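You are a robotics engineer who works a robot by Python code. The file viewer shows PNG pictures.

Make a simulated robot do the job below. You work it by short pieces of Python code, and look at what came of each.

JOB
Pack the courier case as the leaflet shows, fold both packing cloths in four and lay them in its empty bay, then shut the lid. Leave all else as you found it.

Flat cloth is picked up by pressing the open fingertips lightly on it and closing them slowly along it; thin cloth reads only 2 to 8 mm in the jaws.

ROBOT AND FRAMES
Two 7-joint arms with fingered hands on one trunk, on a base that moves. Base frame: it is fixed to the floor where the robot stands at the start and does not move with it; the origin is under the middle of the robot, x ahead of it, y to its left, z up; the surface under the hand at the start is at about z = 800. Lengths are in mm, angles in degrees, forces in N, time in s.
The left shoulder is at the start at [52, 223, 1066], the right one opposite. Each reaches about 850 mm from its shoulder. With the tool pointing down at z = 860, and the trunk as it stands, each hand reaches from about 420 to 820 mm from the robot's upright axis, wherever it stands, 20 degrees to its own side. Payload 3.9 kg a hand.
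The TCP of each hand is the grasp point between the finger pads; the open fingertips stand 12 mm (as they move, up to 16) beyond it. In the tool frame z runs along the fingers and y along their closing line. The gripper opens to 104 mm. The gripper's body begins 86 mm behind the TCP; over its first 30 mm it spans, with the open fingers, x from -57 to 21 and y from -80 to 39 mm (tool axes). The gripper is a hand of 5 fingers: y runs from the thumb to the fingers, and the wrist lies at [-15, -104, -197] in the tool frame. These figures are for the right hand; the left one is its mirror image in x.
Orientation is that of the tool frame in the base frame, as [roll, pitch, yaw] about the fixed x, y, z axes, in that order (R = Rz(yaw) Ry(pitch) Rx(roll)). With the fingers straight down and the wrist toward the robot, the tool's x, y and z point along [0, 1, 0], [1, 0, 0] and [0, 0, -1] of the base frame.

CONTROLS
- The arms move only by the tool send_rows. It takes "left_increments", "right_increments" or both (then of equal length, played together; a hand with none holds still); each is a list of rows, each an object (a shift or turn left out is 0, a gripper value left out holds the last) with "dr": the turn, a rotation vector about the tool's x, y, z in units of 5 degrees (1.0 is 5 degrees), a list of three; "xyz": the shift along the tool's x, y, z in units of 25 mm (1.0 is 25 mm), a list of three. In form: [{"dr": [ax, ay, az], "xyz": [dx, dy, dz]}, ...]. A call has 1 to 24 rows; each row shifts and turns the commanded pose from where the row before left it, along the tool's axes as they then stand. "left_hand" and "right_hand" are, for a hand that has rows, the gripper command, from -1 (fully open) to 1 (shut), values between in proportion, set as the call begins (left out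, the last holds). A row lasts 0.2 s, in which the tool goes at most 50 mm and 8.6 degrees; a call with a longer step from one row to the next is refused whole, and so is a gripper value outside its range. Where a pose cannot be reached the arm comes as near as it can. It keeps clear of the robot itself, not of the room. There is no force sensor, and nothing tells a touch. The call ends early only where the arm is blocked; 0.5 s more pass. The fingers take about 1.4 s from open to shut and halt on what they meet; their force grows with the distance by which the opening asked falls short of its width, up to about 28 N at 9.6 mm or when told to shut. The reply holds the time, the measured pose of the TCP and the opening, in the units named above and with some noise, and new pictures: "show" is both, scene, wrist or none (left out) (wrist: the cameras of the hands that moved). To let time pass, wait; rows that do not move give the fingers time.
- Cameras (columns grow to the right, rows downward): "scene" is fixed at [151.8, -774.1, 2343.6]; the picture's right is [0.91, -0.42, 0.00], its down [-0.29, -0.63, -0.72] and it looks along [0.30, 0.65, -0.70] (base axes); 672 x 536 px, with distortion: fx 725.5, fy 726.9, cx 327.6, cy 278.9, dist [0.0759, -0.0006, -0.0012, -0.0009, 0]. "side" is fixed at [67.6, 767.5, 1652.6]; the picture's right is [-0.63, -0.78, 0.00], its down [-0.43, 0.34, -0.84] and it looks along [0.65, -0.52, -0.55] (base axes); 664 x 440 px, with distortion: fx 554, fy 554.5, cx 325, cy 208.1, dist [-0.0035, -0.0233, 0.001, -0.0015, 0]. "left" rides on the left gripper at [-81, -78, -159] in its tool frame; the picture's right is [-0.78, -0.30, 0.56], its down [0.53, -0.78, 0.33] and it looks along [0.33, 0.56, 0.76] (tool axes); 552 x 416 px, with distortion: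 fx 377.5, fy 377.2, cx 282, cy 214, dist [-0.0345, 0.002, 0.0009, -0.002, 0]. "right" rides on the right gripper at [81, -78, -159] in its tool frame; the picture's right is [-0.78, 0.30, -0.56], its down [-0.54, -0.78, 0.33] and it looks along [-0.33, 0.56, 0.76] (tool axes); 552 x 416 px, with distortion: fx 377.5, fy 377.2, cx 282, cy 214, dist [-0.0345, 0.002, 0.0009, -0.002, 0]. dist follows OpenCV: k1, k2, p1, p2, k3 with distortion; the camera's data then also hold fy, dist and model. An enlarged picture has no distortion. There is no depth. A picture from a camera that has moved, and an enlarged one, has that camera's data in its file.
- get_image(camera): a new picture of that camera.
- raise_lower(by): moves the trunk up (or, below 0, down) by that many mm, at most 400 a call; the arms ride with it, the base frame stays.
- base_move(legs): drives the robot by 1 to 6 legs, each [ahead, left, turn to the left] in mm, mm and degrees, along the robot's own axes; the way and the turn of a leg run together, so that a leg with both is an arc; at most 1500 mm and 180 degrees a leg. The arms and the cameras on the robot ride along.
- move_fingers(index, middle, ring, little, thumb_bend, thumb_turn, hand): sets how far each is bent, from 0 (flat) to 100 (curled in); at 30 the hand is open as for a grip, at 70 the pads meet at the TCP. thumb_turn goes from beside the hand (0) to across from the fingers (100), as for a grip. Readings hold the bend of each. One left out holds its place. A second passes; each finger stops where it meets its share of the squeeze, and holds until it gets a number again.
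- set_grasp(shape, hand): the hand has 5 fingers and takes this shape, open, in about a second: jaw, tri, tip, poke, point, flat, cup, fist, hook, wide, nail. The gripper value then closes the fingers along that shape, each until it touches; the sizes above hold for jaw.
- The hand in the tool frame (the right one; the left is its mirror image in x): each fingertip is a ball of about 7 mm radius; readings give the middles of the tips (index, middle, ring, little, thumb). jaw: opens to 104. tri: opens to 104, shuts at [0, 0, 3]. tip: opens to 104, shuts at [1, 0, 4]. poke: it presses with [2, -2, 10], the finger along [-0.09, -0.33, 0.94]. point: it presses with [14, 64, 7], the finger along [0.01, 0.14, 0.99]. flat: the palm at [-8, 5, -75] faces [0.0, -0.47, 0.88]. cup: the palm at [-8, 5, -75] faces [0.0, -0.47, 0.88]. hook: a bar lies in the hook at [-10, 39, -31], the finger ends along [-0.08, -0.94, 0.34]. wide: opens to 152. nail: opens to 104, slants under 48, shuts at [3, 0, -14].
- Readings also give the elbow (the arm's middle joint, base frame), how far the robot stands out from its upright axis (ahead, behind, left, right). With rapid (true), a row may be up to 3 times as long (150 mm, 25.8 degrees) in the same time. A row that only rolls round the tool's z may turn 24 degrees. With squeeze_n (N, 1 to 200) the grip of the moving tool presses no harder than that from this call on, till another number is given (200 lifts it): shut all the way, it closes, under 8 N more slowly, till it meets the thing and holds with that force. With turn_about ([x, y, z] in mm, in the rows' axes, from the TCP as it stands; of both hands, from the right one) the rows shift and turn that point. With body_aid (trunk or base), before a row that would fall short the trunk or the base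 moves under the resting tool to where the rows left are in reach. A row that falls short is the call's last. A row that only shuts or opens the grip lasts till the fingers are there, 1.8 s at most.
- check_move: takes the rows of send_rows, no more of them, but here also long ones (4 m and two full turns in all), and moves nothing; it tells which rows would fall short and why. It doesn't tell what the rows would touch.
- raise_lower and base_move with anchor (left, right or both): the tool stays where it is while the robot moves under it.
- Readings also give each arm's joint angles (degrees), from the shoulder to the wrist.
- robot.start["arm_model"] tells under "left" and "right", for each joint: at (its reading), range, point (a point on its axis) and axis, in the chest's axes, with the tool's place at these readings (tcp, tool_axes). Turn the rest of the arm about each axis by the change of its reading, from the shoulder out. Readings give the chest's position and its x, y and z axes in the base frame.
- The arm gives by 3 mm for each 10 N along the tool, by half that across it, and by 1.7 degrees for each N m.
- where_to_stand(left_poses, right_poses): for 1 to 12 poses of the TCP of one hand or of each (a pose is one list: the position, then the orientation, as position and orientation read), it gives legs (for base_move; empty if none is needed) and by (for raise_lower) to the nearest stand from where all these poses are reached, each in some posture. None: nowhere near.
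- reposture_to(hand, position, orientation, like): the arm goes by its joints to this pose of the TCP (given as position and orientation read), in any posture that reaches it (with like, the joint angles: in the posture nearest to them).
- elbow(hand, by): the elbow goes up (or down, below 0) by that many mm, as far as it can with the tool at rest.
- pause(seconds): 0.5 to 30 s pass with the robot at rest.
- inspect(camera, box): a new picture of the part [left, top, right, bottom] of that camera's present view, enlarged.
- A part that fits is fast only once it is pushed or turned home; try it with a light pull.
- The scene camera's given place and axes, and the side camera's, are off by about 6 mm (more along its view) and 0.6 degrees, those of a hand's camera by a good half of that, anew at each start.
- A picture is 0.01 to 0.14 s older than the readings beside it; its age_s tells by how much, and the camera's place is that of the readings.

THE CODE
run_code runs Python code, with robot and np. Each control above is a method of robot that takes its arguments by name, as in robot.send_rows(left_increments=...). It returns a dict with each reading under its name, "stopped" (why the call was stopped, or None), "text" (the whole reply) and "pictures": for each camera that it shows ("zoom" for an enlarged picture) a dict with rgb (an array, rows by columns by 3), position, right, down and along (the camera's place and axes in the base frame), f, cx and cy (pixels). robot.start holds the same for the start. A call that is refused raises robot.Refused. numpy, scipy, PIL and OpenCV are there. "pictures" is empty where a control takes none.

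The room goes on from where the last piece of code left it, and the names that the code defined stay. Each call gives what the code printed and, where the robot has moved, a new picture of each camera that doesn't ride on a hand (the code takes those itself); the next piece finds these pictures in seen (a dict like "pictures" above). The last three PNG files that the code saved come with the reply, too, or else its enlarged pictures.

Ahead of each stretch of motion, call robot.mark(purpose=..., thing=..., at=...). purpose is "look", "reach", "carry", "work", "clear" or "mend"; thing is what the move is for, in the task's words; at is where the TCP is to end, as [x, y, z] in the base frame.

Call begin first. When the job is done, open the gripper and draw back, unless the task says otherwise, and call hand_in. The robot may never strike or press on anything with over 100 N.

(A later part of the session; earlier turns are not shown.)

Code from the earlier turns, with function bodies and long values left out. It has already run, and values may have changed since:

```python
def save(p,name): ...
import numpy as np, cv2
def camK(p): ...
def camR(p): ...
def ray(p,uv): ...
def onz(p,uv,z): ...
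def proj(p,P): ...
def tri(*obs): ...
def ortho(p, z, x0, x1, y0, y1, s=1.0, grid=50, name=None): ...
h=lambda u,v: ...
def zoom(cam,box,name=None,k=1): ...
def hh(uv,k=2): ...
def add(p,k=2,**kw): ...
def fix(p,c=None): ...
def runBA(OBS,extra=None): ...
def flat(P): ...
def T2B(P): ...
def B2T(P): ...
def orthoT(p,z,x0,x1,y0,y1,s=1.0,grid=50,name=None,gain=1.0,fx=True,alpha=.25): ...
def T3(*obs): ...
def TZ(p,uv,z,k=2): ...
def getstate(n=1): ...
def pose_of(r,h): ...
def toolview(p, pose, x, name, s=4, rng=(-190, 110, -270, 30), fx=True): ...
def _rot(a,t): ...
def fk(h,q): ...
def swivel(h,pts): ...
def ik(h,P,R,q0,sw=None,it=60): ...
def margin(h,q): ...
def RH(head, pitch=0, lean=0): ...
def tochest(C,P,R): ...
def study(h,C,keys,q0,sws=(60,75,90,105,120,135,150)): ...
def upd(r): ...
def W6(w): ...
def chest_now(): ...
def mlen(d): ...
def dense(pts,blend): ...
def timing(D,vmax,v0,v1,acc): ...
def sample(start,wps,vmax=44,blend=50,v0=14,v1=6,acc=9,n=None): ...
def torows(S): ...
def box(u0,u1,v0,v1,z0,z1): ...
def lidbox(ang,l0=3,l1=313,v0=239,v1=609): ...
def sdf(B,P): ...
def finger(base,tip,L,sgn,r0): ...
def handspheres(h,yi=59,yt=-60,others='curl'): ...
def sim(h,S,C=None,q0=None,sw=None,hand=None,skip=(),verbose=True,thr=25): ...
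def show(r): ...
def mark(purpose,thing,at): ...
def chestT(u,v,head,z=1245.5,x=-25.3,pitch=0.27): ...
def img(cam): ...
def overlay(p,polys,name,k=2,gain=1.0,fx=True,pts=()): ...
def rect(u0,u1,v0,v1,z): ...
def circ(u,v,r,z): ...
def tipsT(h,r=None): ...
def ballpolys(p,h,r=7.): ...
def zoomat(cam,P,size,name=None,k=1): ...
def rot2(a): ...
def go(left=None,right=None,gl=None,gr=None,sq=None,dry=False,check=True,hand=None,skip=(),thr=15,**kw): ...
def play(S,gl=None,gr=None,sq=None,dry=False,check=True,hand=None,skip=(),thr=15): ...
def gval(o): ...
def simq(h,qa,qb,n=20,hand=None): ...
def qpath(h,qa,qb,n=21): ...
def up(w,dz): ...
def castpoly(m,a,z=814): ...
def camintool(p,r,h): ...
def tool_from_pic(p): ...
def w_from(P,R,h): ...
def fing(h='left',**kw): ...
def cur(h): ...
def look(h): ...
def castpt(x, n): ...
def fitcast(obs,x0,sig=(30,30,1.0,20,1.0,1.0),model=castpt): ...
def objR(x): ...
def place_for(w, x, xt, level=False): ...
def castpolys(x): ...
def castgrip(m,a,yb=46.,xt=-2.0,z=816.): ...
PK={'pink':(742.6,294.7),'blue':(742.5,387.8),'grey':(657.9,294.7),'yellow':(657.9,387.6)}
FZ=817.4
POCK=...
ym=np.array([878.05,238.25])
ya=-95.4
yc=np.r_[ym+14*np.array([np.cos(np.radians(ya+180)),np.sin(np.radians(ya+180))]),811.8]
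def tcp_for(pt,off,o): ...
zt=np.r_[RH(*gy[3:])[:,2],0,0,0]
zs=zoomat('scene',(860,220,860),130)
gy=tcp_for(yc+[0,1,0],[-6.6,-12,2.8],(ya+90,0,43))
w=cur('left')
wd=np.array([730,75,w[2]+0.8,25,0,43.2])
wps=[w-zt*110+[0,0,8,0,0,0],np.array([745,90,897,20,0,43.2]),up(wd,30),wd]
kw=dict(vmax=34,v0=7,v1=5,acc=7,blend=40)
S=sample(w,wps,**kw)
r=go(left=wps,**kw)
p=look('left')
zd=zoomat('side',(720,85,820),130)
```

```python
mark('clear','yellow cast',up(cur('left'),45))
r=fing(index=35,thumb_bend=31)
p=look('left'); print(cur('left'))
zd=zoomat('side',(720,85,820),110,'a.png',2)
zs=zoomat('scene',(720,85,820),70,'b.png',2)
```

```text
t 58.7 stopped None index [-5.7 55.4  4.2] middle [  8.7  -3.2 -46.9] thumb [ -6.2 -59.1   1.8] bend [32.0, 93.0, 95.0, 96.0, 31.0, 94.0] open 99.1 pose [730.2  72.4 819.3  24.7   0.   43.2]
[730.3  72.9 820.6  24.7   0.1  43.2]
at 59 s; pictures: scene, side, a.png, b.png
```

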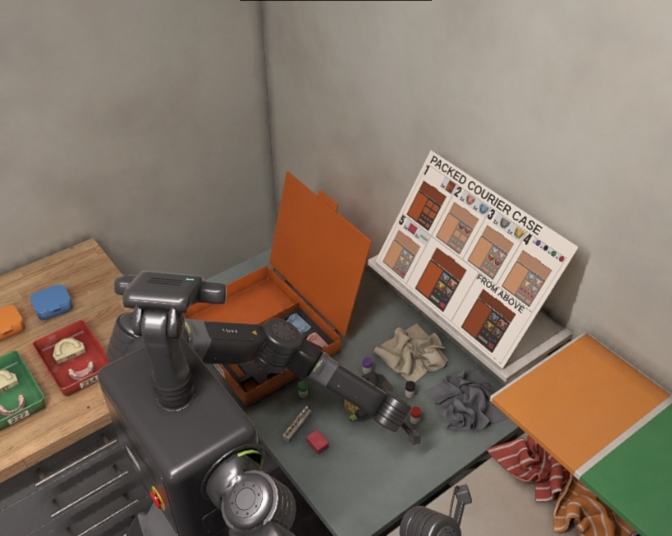

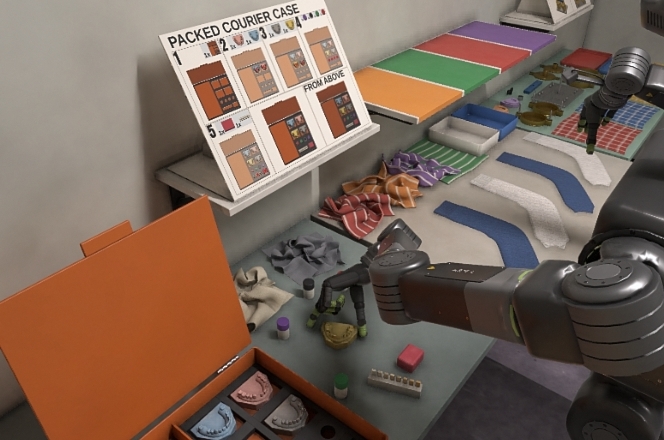

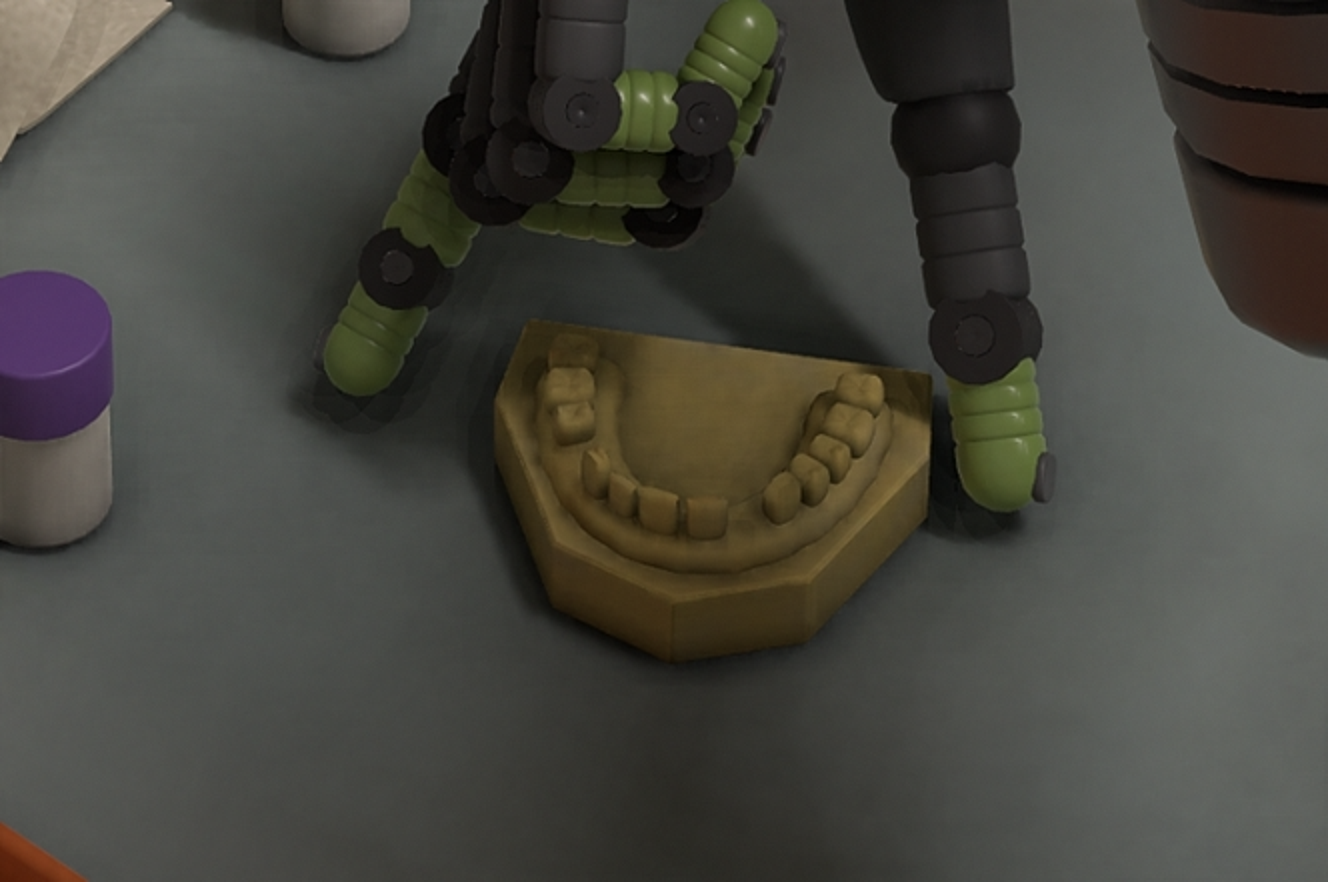

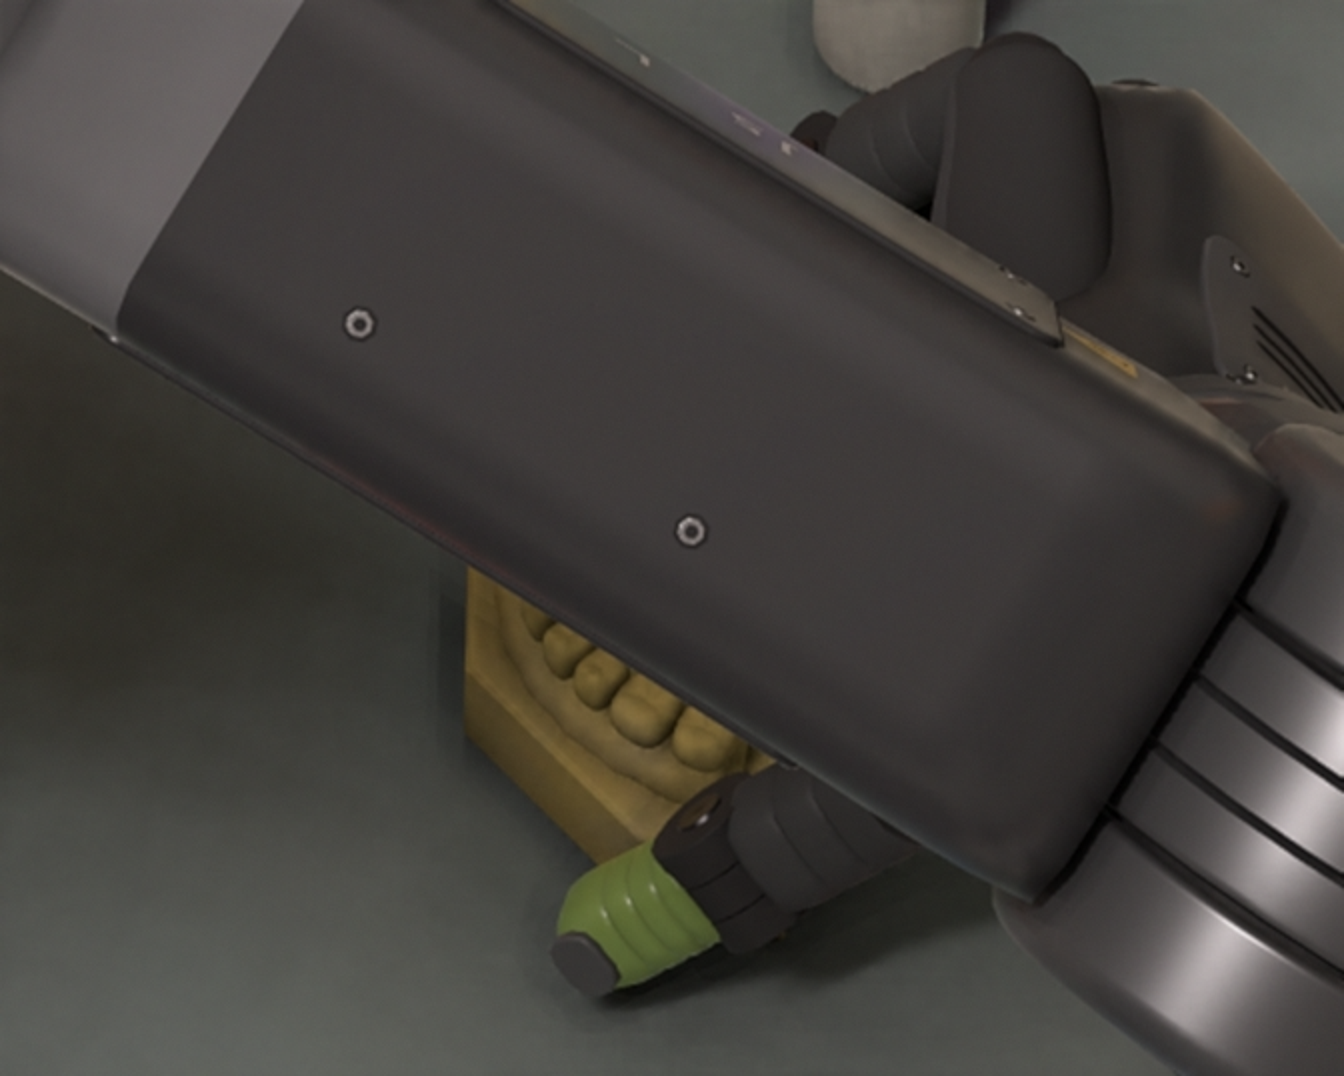

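```python
x=fitcast([(zd,dict(BR=(931,375),BL=(529,320),SR=(931,457),SL=(495,405),FR=(811,583),FL=(555,545),T=(673,603),Tb=(673,662)))],[730,55,815.3,-65,0,0],sig=(30,30,.3,20,.3,.3))
g2=castgrip(x[:2],x[3],yb=28,xt=-5.5,z=817); w=cur('left'); print(g2)
wps=[w+[3,-8,38,-4,0,-5],up(g2,48)+[0,0,0,8,0,3],up(g2,26)]
kw=dict(vmax=44,v0=14,v1=9,acc=12,blend=25)
S=sample(w,wps,**kw); sim('left',S,hand=handspheres('left',55,-59),thr=18,skip=('table','foam'))
print('lowest tip z per row',[round(min((RH(*s[3:])@np.array(t)+s[:3])[2] for t in ([-6,55,4],[-6,-59,2]))-7.5) for s in S])
mark('reach','yellow cast',g2)
r=go(left=wps,**kw)
p=look('left'); print(cur('left'),r['left_fingertips'][0],r['left_fingertips'][4])
z=zoom('left',[220,160,440,400]); overlay(z,castpolys(x)[:1]+ballpolys(z,'left',6.5),'a.png',gain=1.3)
```

```text
fit [731.6  55.1 815.3 -60.9   0.2  -0.1] rms px 0.86
[722.8  82.2 817.  -60.9   0.    0. ]
left n=14 margin(8, 'j6', 1) fails[] q_end [ 60  38 -82  89  75 -42 -14] {}
lowest tip z per row [806, 826, 844, 845, 846, 847, 848, 849, 850, 851, 851, 852, 849, 838, 832]
t=62.1 rows=14 stopped=None
 left: [723.4  82.4 841.8 -60.8   0.   -0.6] err [ 0.7  0.2 -1.2  0.1  0.  -0.6] open 97.0 q [  77   36 -109   88   86  -27  -10] sw 103 elbow [ 522.2  392.9 1176.9]
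[723.4  83.  841.7 -60.7   0.1  -0.5] [-5.9, 52.9, 3.5] [-6.2, -59.5, 2.0]
at 62 s; pictures: scene, side, a.png
```

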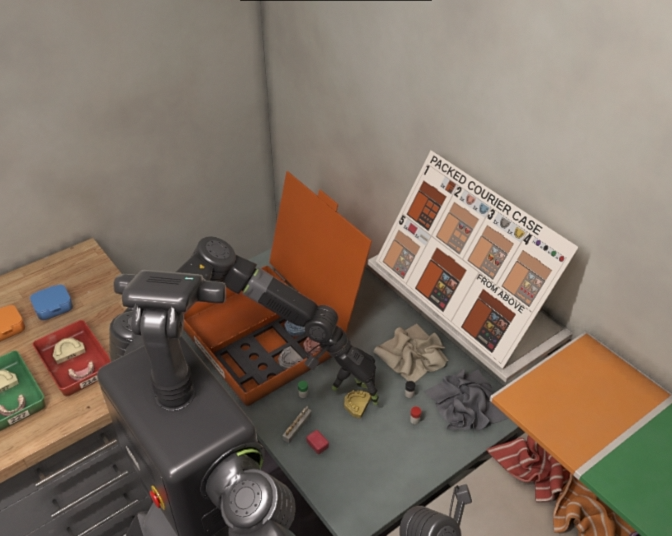

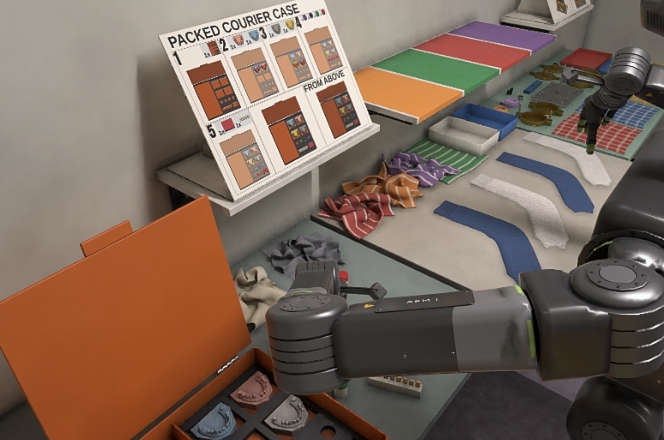

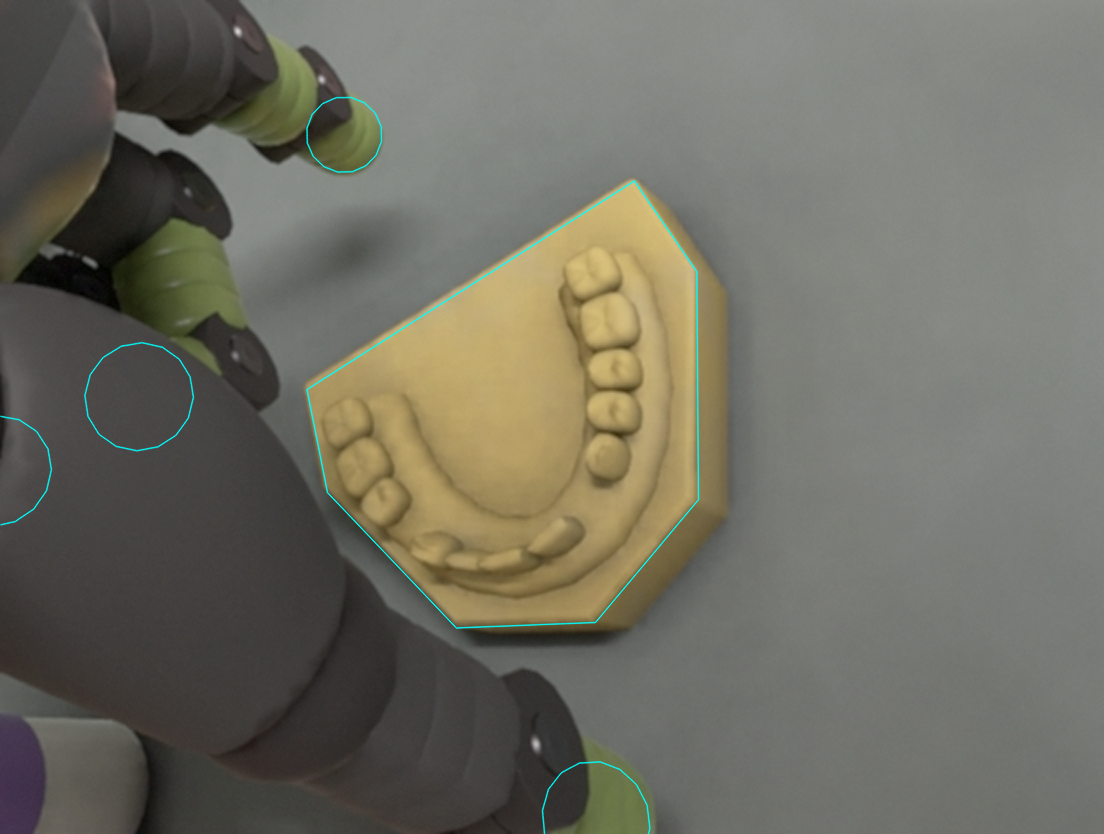

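```python
g2=castgrip(x[:2]+[0.3,-0.3],x[3],yb=28,xt=-6,z=817.3)
r=go(left=[up(g2,12),g2],vmax=13,v0=10,v1=5)
r=fing(index=63,thumb_bend=47,thumb_turn=97)
p=look('left'); print(cur('left'))
z=zoom('left',[200,170,420,400],'a.png',2)
```

```text
t=63.0 rows=3 stopped=None
 left: [723.5  80.9 818.1 -60.8   0.2   0.2] err [ 0.  -1.2  0.8  0.1  0.2  0.2] open 97.0 q [  75   35 -109   86   84  -24  -10] sw 104 elbow [ 521.3  390.5 1164.5]
t 64.3 stopped None index [-7.8 28.9  6.5] middle [  8.7  -3.2 -46.9] thumb [ -4.4 -42.2   2.8] bend [51.0, 93.0, 95.0, 96.0, 45.0, 98.0] open 56.7 pose [723.3  81.1 817.6 -60.7   0.2   0.2]
[722.9  82.3 816.7 -60.7   0.2   0.2]
at 64 s; pictures: scene, side, a.png
```

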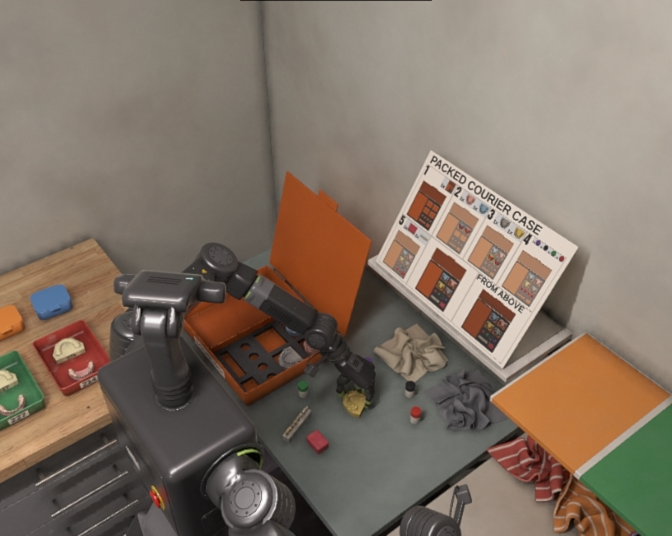

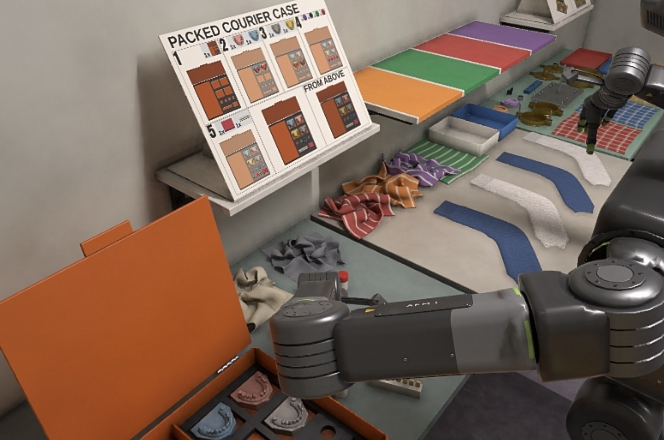

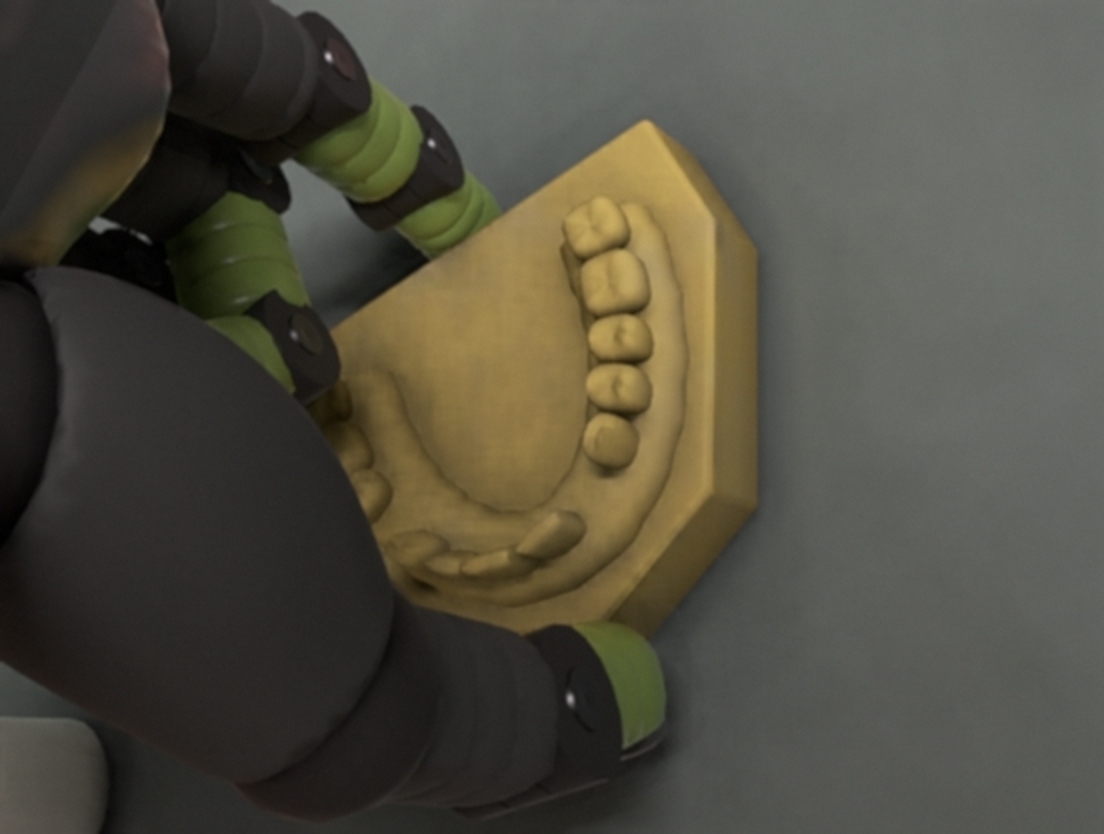

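```python
x=fitcast([(z,dict(BR=(646,119),SR=(715,217),FR=(713,494),FRb=(756,506),SRb=(757,249)))],[730,58,815.3,-61,0,0],sig=(30,30,.7,20,.7,.7))
w=cur('left'); tgt=np.array([PK['yellow'][0]+30.3,PK['yellow'][1],815.3,0,0,0]); wp=place_for(w,x,tgt); wp[4:]=0; print(wp)
wps=[up(w,72)+[-3,8,0,2,0,0],up(wp,78)+[3,-12,0,-3,0,0],up(wp,25)]
kw=dict(vmax=42,v0=10,v1=8,acc=11,blend=40)
S=sample(w,wps,**kw); sim('left',S,hand=handspheres('left',29,-42),thr=18,skip=('table','foam'))
mark('carry','yellow cast',up(wp,14))
r=go(left=wps,**kw)
p=look('left'); print(cur('left'),r['left_fingertips'][0],r['left_fingertips'][4])
z=zoom('left',[200,150,440,400]); overlay(z,POCK,'a.png',gain=1.3)
zs=zoomat('scene',(658,388,830),80); overlay(zs,[],'b.png',gain=1.3)
```

```text
fit [729.1  59.1 815.9 -61.    0.2  -0.4] rms px 1.04
[664.9 393.4 816.2   0.3   0.    0. ]
left n=12 margin(33, 'j4', 8) fails[] q_end [ 44  77 -75 105  38 -35  54] {}
t=67.8 rows=12 stopped=None
 left: [664.3 394.7 842.6   0.1  -0.   -0.1] err [-0.6  1.3  1.4 -0.2 -0.  -0.1] open 55.2 q [  70   77 -105  105   36  -32   62] sw 111 elbow [ 340.1  528.5 1208.7]
[664.7 392.6 843.    0.2   0.   -0.1] [-6.4, 33.4, 6.8] [-8.1, -37.2, 2.8]
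at 68 s; pictures: scene, side, a.png, b.png
```

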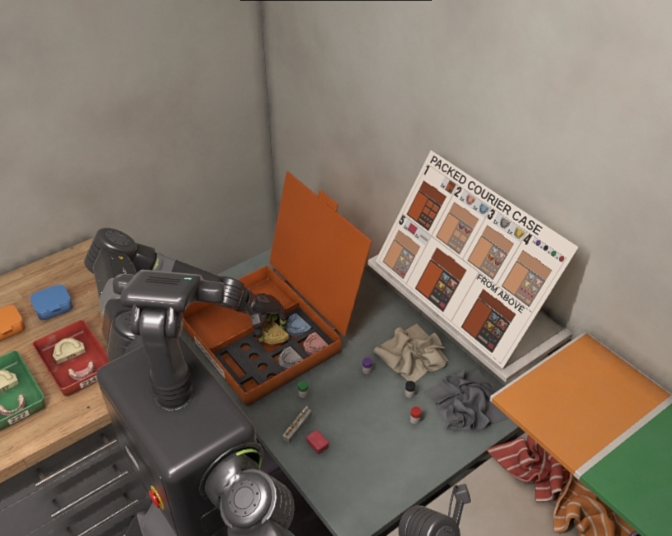

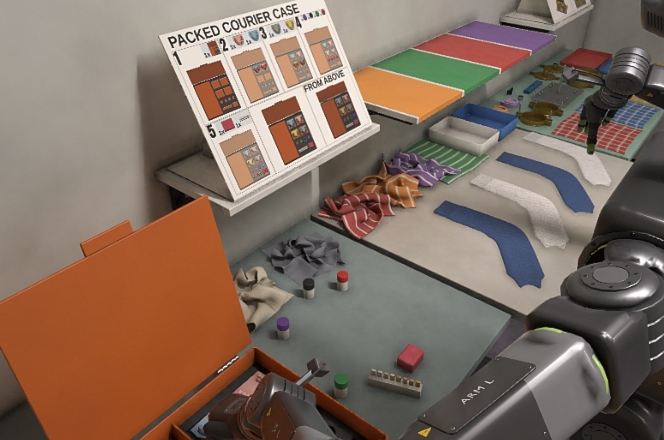

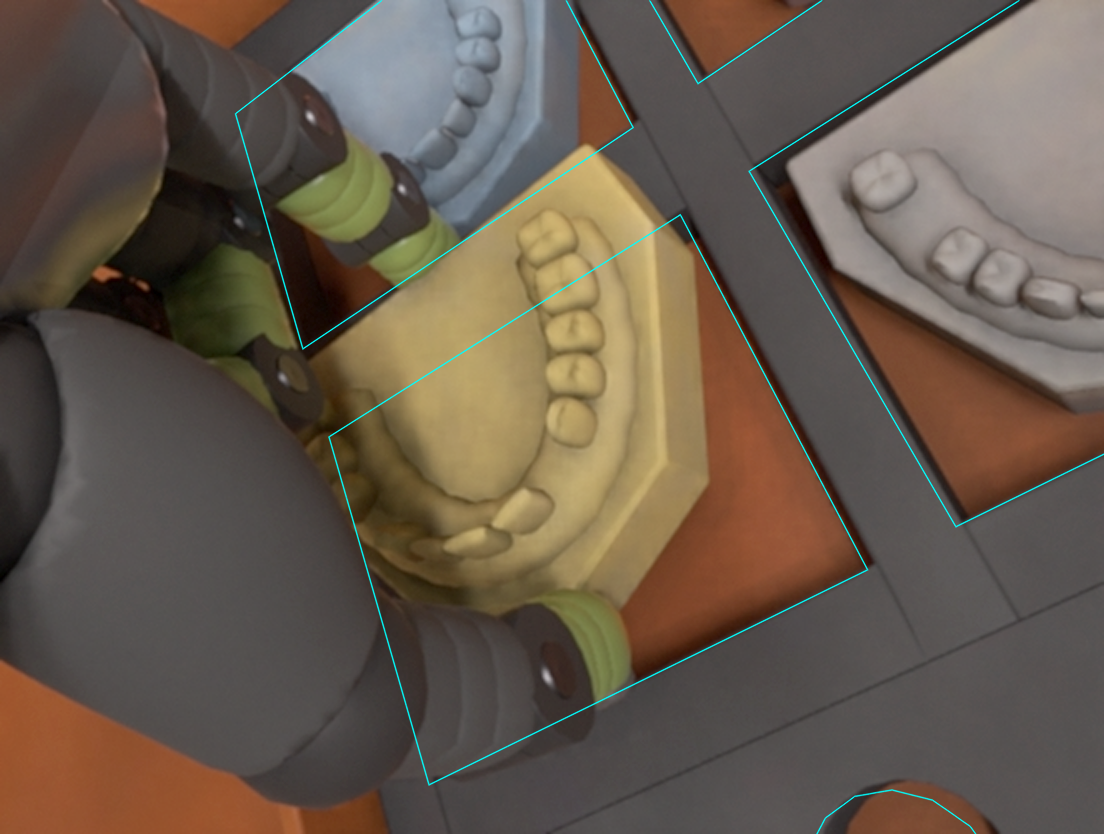

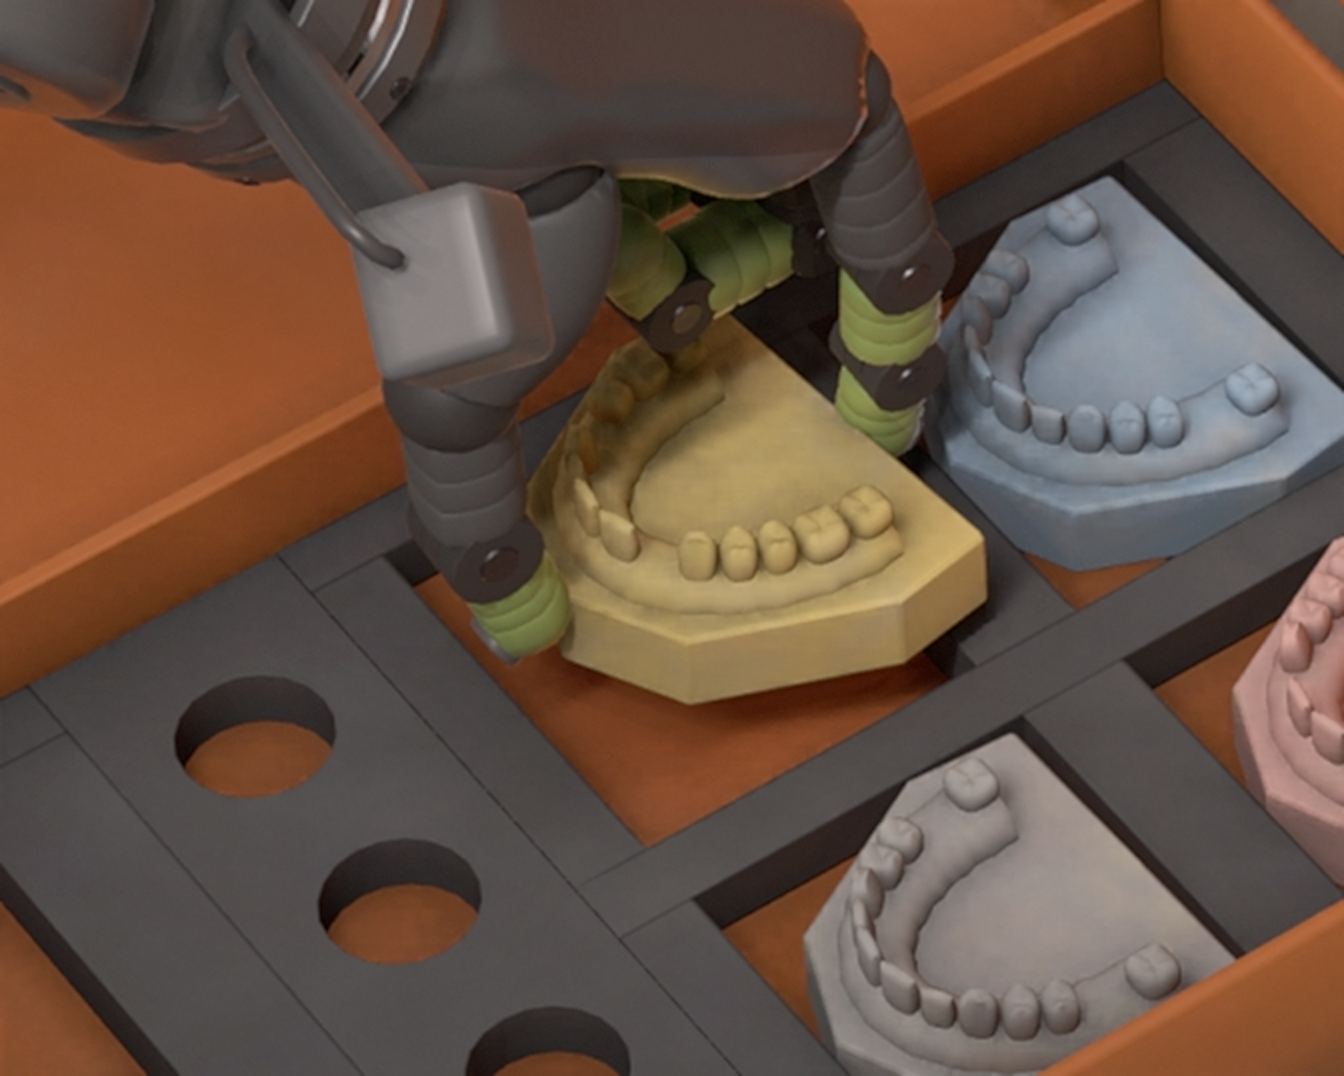

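```python
x=fitcast([(z,dict(BR=(586,144),SR=(652,227),FR=(664,464),FRb=(708,480),SRb=(693,256))),(zs,dict(BR=(984,537),BRb=(987,598),SR=(902,602),SRb=(905,662),FR=(690,643),FRb=(693,705),Tb=(563,654)))],[692,388,841,0,0,0],sig=(30,30,3,20,5,5))
print([TZ(z,q,FZ) for q in ((685,212),(873,564),(754,169),(965,522))],[TZ(zs,q,FZ) for q in ((380,553),(643,845),(977,666))])
w=cur('left'); tgt=np.array([688.3,387.4,830.8,0,0,0]); wp=place_for(w,x,tgt); wp[4]=0; wp[5]=-x[5]*.3; print(wp)
r=go(left=[up(wp,6),wp],vmax=12,v0=10,v1=4,acc=20,blend=4)
p=look('left'); print(cur('left'))
z=zoom('left',[200,150,440,400]); overlay(z,POCK,'a.png',gain=1.3)
zs=zoomat('scene',(658,388,830),80); overlay(zs,castpolys(tgt),'b.png',gain=1.3)
```

```text
fit [692.8 386.5 842.4   4.8  -1.9  -1.1] rms px 0.9
[array([689.9, 347. , 817.4]), array([626. , 346.8, 817.4]), array([689.8, 333.5, 817.4]), array([625.6, 333. , 817.4])] [array([625.7, 428.6, 817.4]), array([625.7, 349.2, 817.4]), array([691. , 348.1, 817.4])]
[660.8 395.8 831.4  -4.6   0.    0.3]
t=68.8 rows=3 stopped=None
 left: [662.  394.9 835.   -4.5   0.3   0.7] err [ 1.2 -0.9  3.6  0.1  0.3  0.4] open 55.3 q [  69   77 -106  103   36  -27   57] sw 112 elbow [ 337.8  532.9 1206.9]
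[662.2 395.6 834.2  -4.5   0.4   0.6]
at 69 s; pictures: scene, side, a.png, b.png
```

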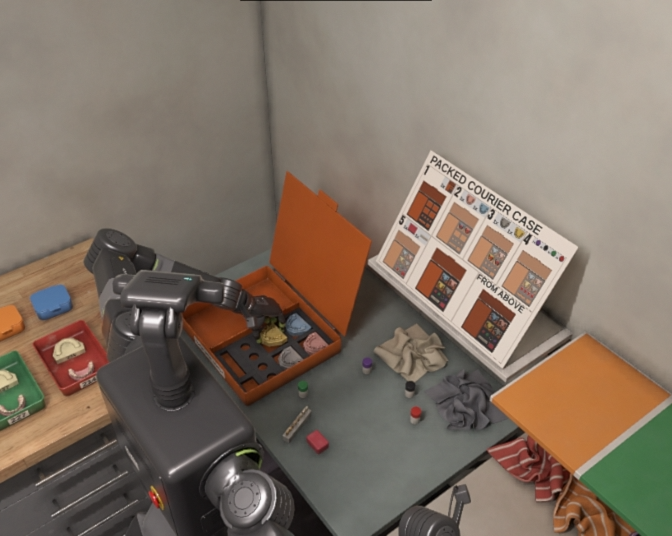

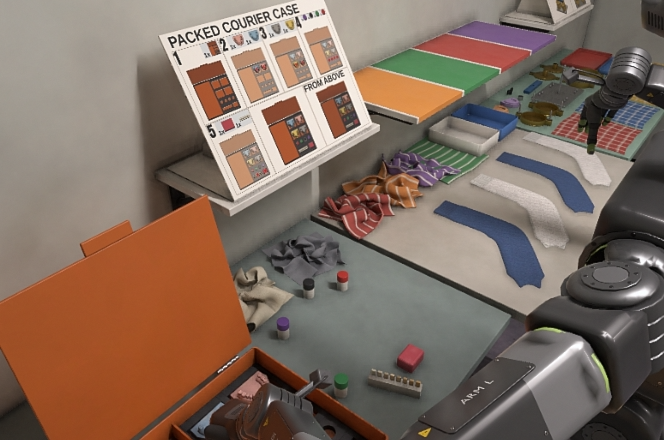

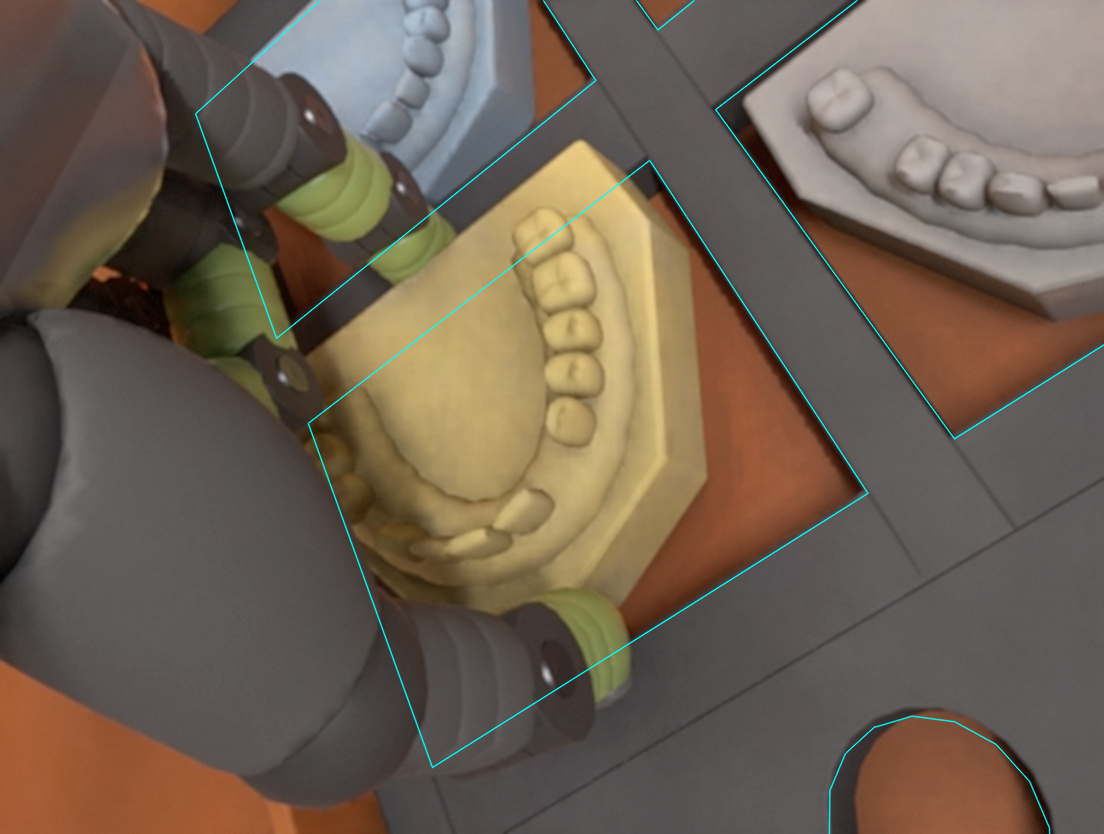

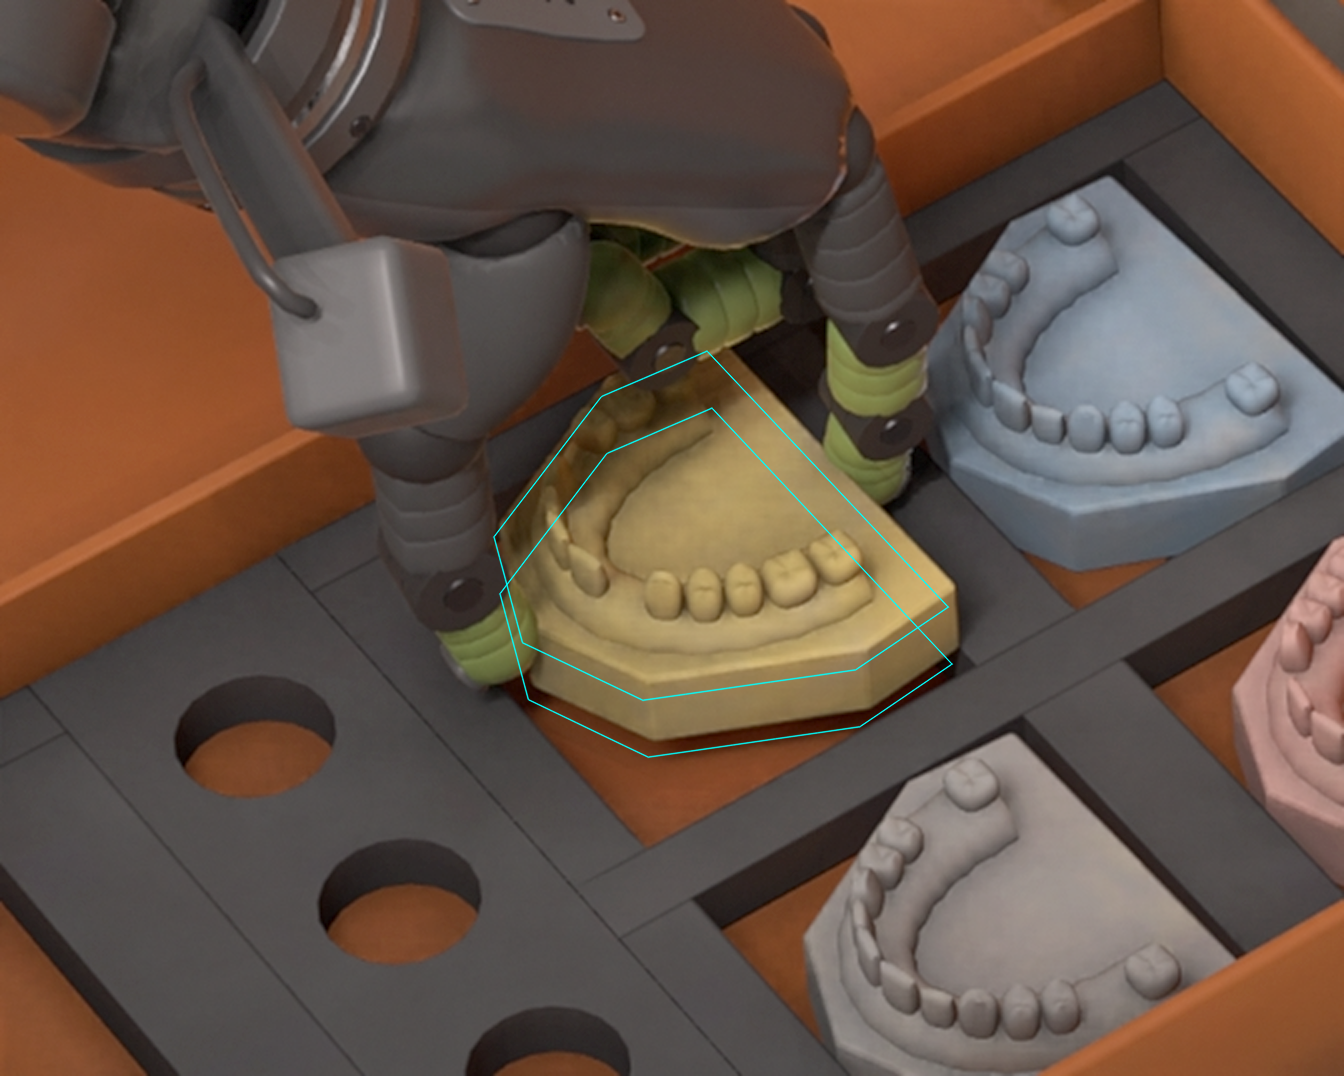

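```python
x=fitcast([(z,dict(BR=(582,139),SR=(648,222),FR=(663,460),FRb=(706,476),SRb=(690,251))),(zs,dict(BR=(954,586),BRb=(958,646),SR=(866,648),SRb=(869,708),FR=(650,680),FRb=(654,740),Tb=(532,684)))],[689,388,833,0,0,0],sig=(30,30,3,20,5,5))
for n in ('BRb','BLb','SRb','SLb','Tb'): print(n,castpt(x,n))
print([TZ(z,q,FZ) for q in ((650,158),(871,490),(717,108),(961,436))],[TZ(zs,q,FZ) for q in ((643,845),(977,666))])
```

```text
fit [690.4 388.4 832.3   0.2  -0.8  -1.5] rms px 0.72
BRb [690.3 352.3 819.1]
BLb [690.1 423.7 817.2]
SRb [670.5 350.1 819.4]
SLb [670.3 425.7 817.4]
Tb [630.1 387.8 819. ]
[array([690.3, 347.6, 817.4]), array([625.8, 347.3, 817.4]), array([690.1, 334.1, 817.4]), array([625.5, 333.5, 817.4])] [array([625.7, 349.2, 817.4]), array([691. , 348.1, 817.4])]
at 69 s; pictures: none, as the robot has not moved
```

```python
w=cur('left')
r=play({'left':np.array([w,w+[-1.0,0,3.2,0,0,0],w+[-1.4,-0.2,1.2,0,0,0]])})
p=look('left'); print(cur('left'))
z=zoom('left',[200,150,440,400]); overlay(z,POCK,'a.png',gain=1.3)
zs=zoomat('scene',(658,388,830),80); overlay(zs,castpolys(tgt),'b.png',gain=1.3)
```

```text
t=69.4 rows=2 stopped=None
 left: [661.3 397.2 832.9  -4.5   0.1   0.6] err [ 0.6  1.8 -2.5 -0.  -0.3 -0. ] open 55.2 q [  69   77 -106  103   36  -27   57] sw 112 elbow [ 337.8  532.9 1206.9]
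[660.5 396.2 833.   -4.5   0.1   0.6]
at 69 s; pictures: scene, side, a.png, b.png
```

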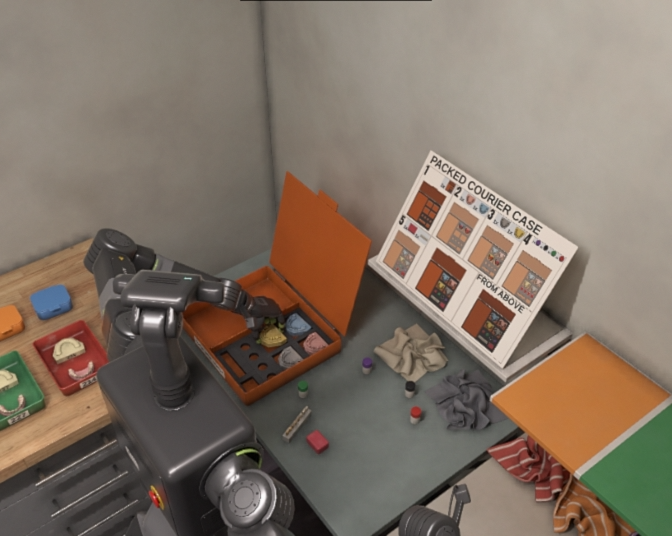

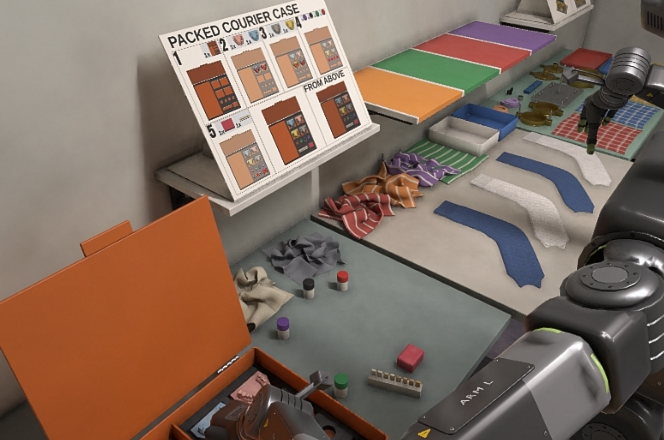

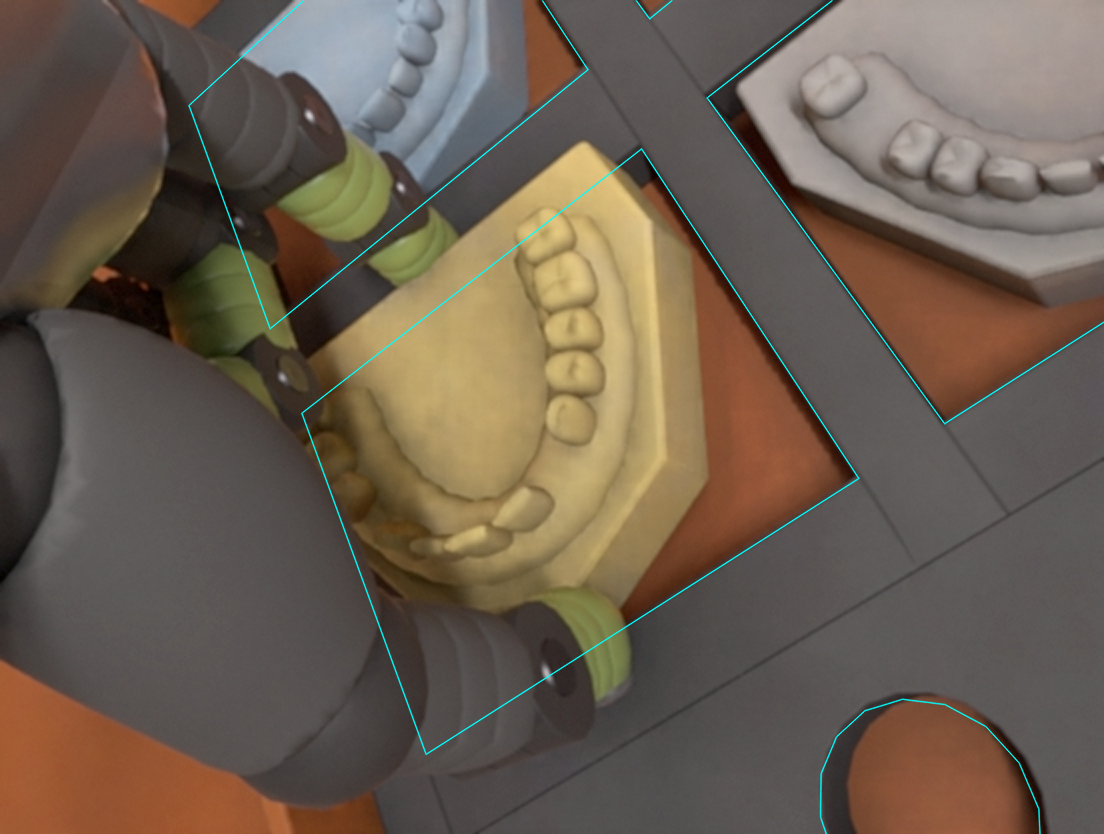

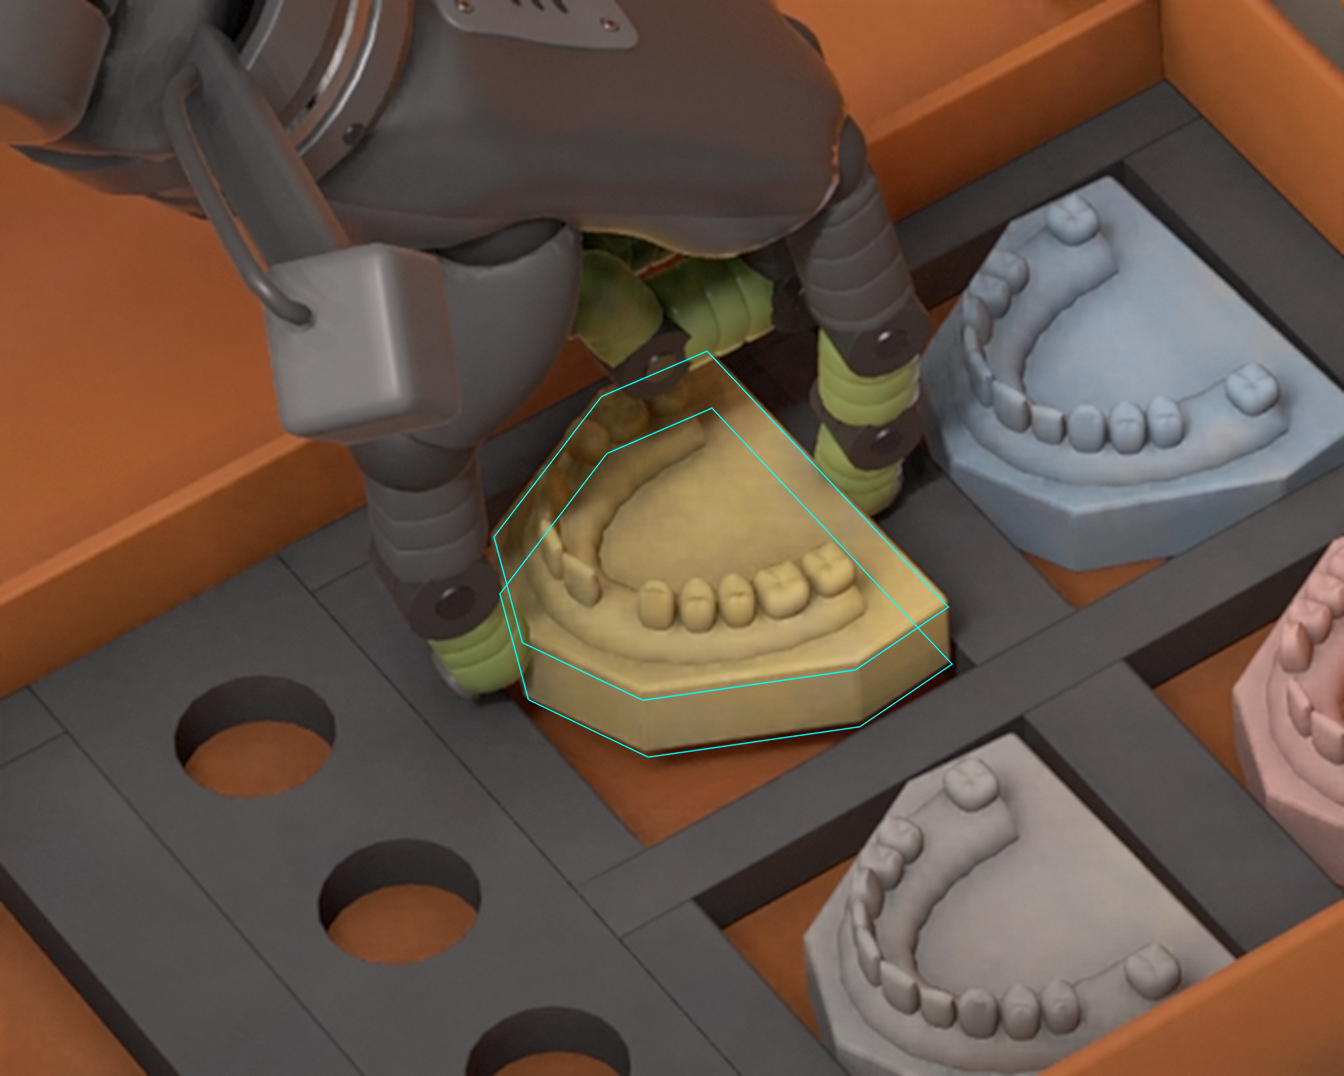

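```python
mark('clear','yellow cast',up(cur('left'),70))
r=fing(index=45,thumb_bend=40)
p=look('left'); print(cur('left'))
zs=zoomat('scene',(658,388,830),80); overlay(zs,castpolys([688.3,387.6,819.5,0,0,0])[:1],'b.png',gain=1.3)
zd=zoomat('side',(809,148,822),45,'a.png',1); zv=zoomat('scene',(809,148,822),40,'c.png',1)
```

```text
t 70.7 stopped None index [-6.5 41.   5. ] middle [  8.7  -3.2 -46.9] thumb [ -4.2 -48.6   2.6] bend [43.0, 93.0, 95.0, 96.0, 39.0, 96.0] open 74.5 pose [661.3 397.  833.3  -4.5   0.1   0.6]
[660.5 396.1 833.5  -4.5   0.1   0.6]
at 71 s; pictures: scene, side, b.png, a.png, c.png
```

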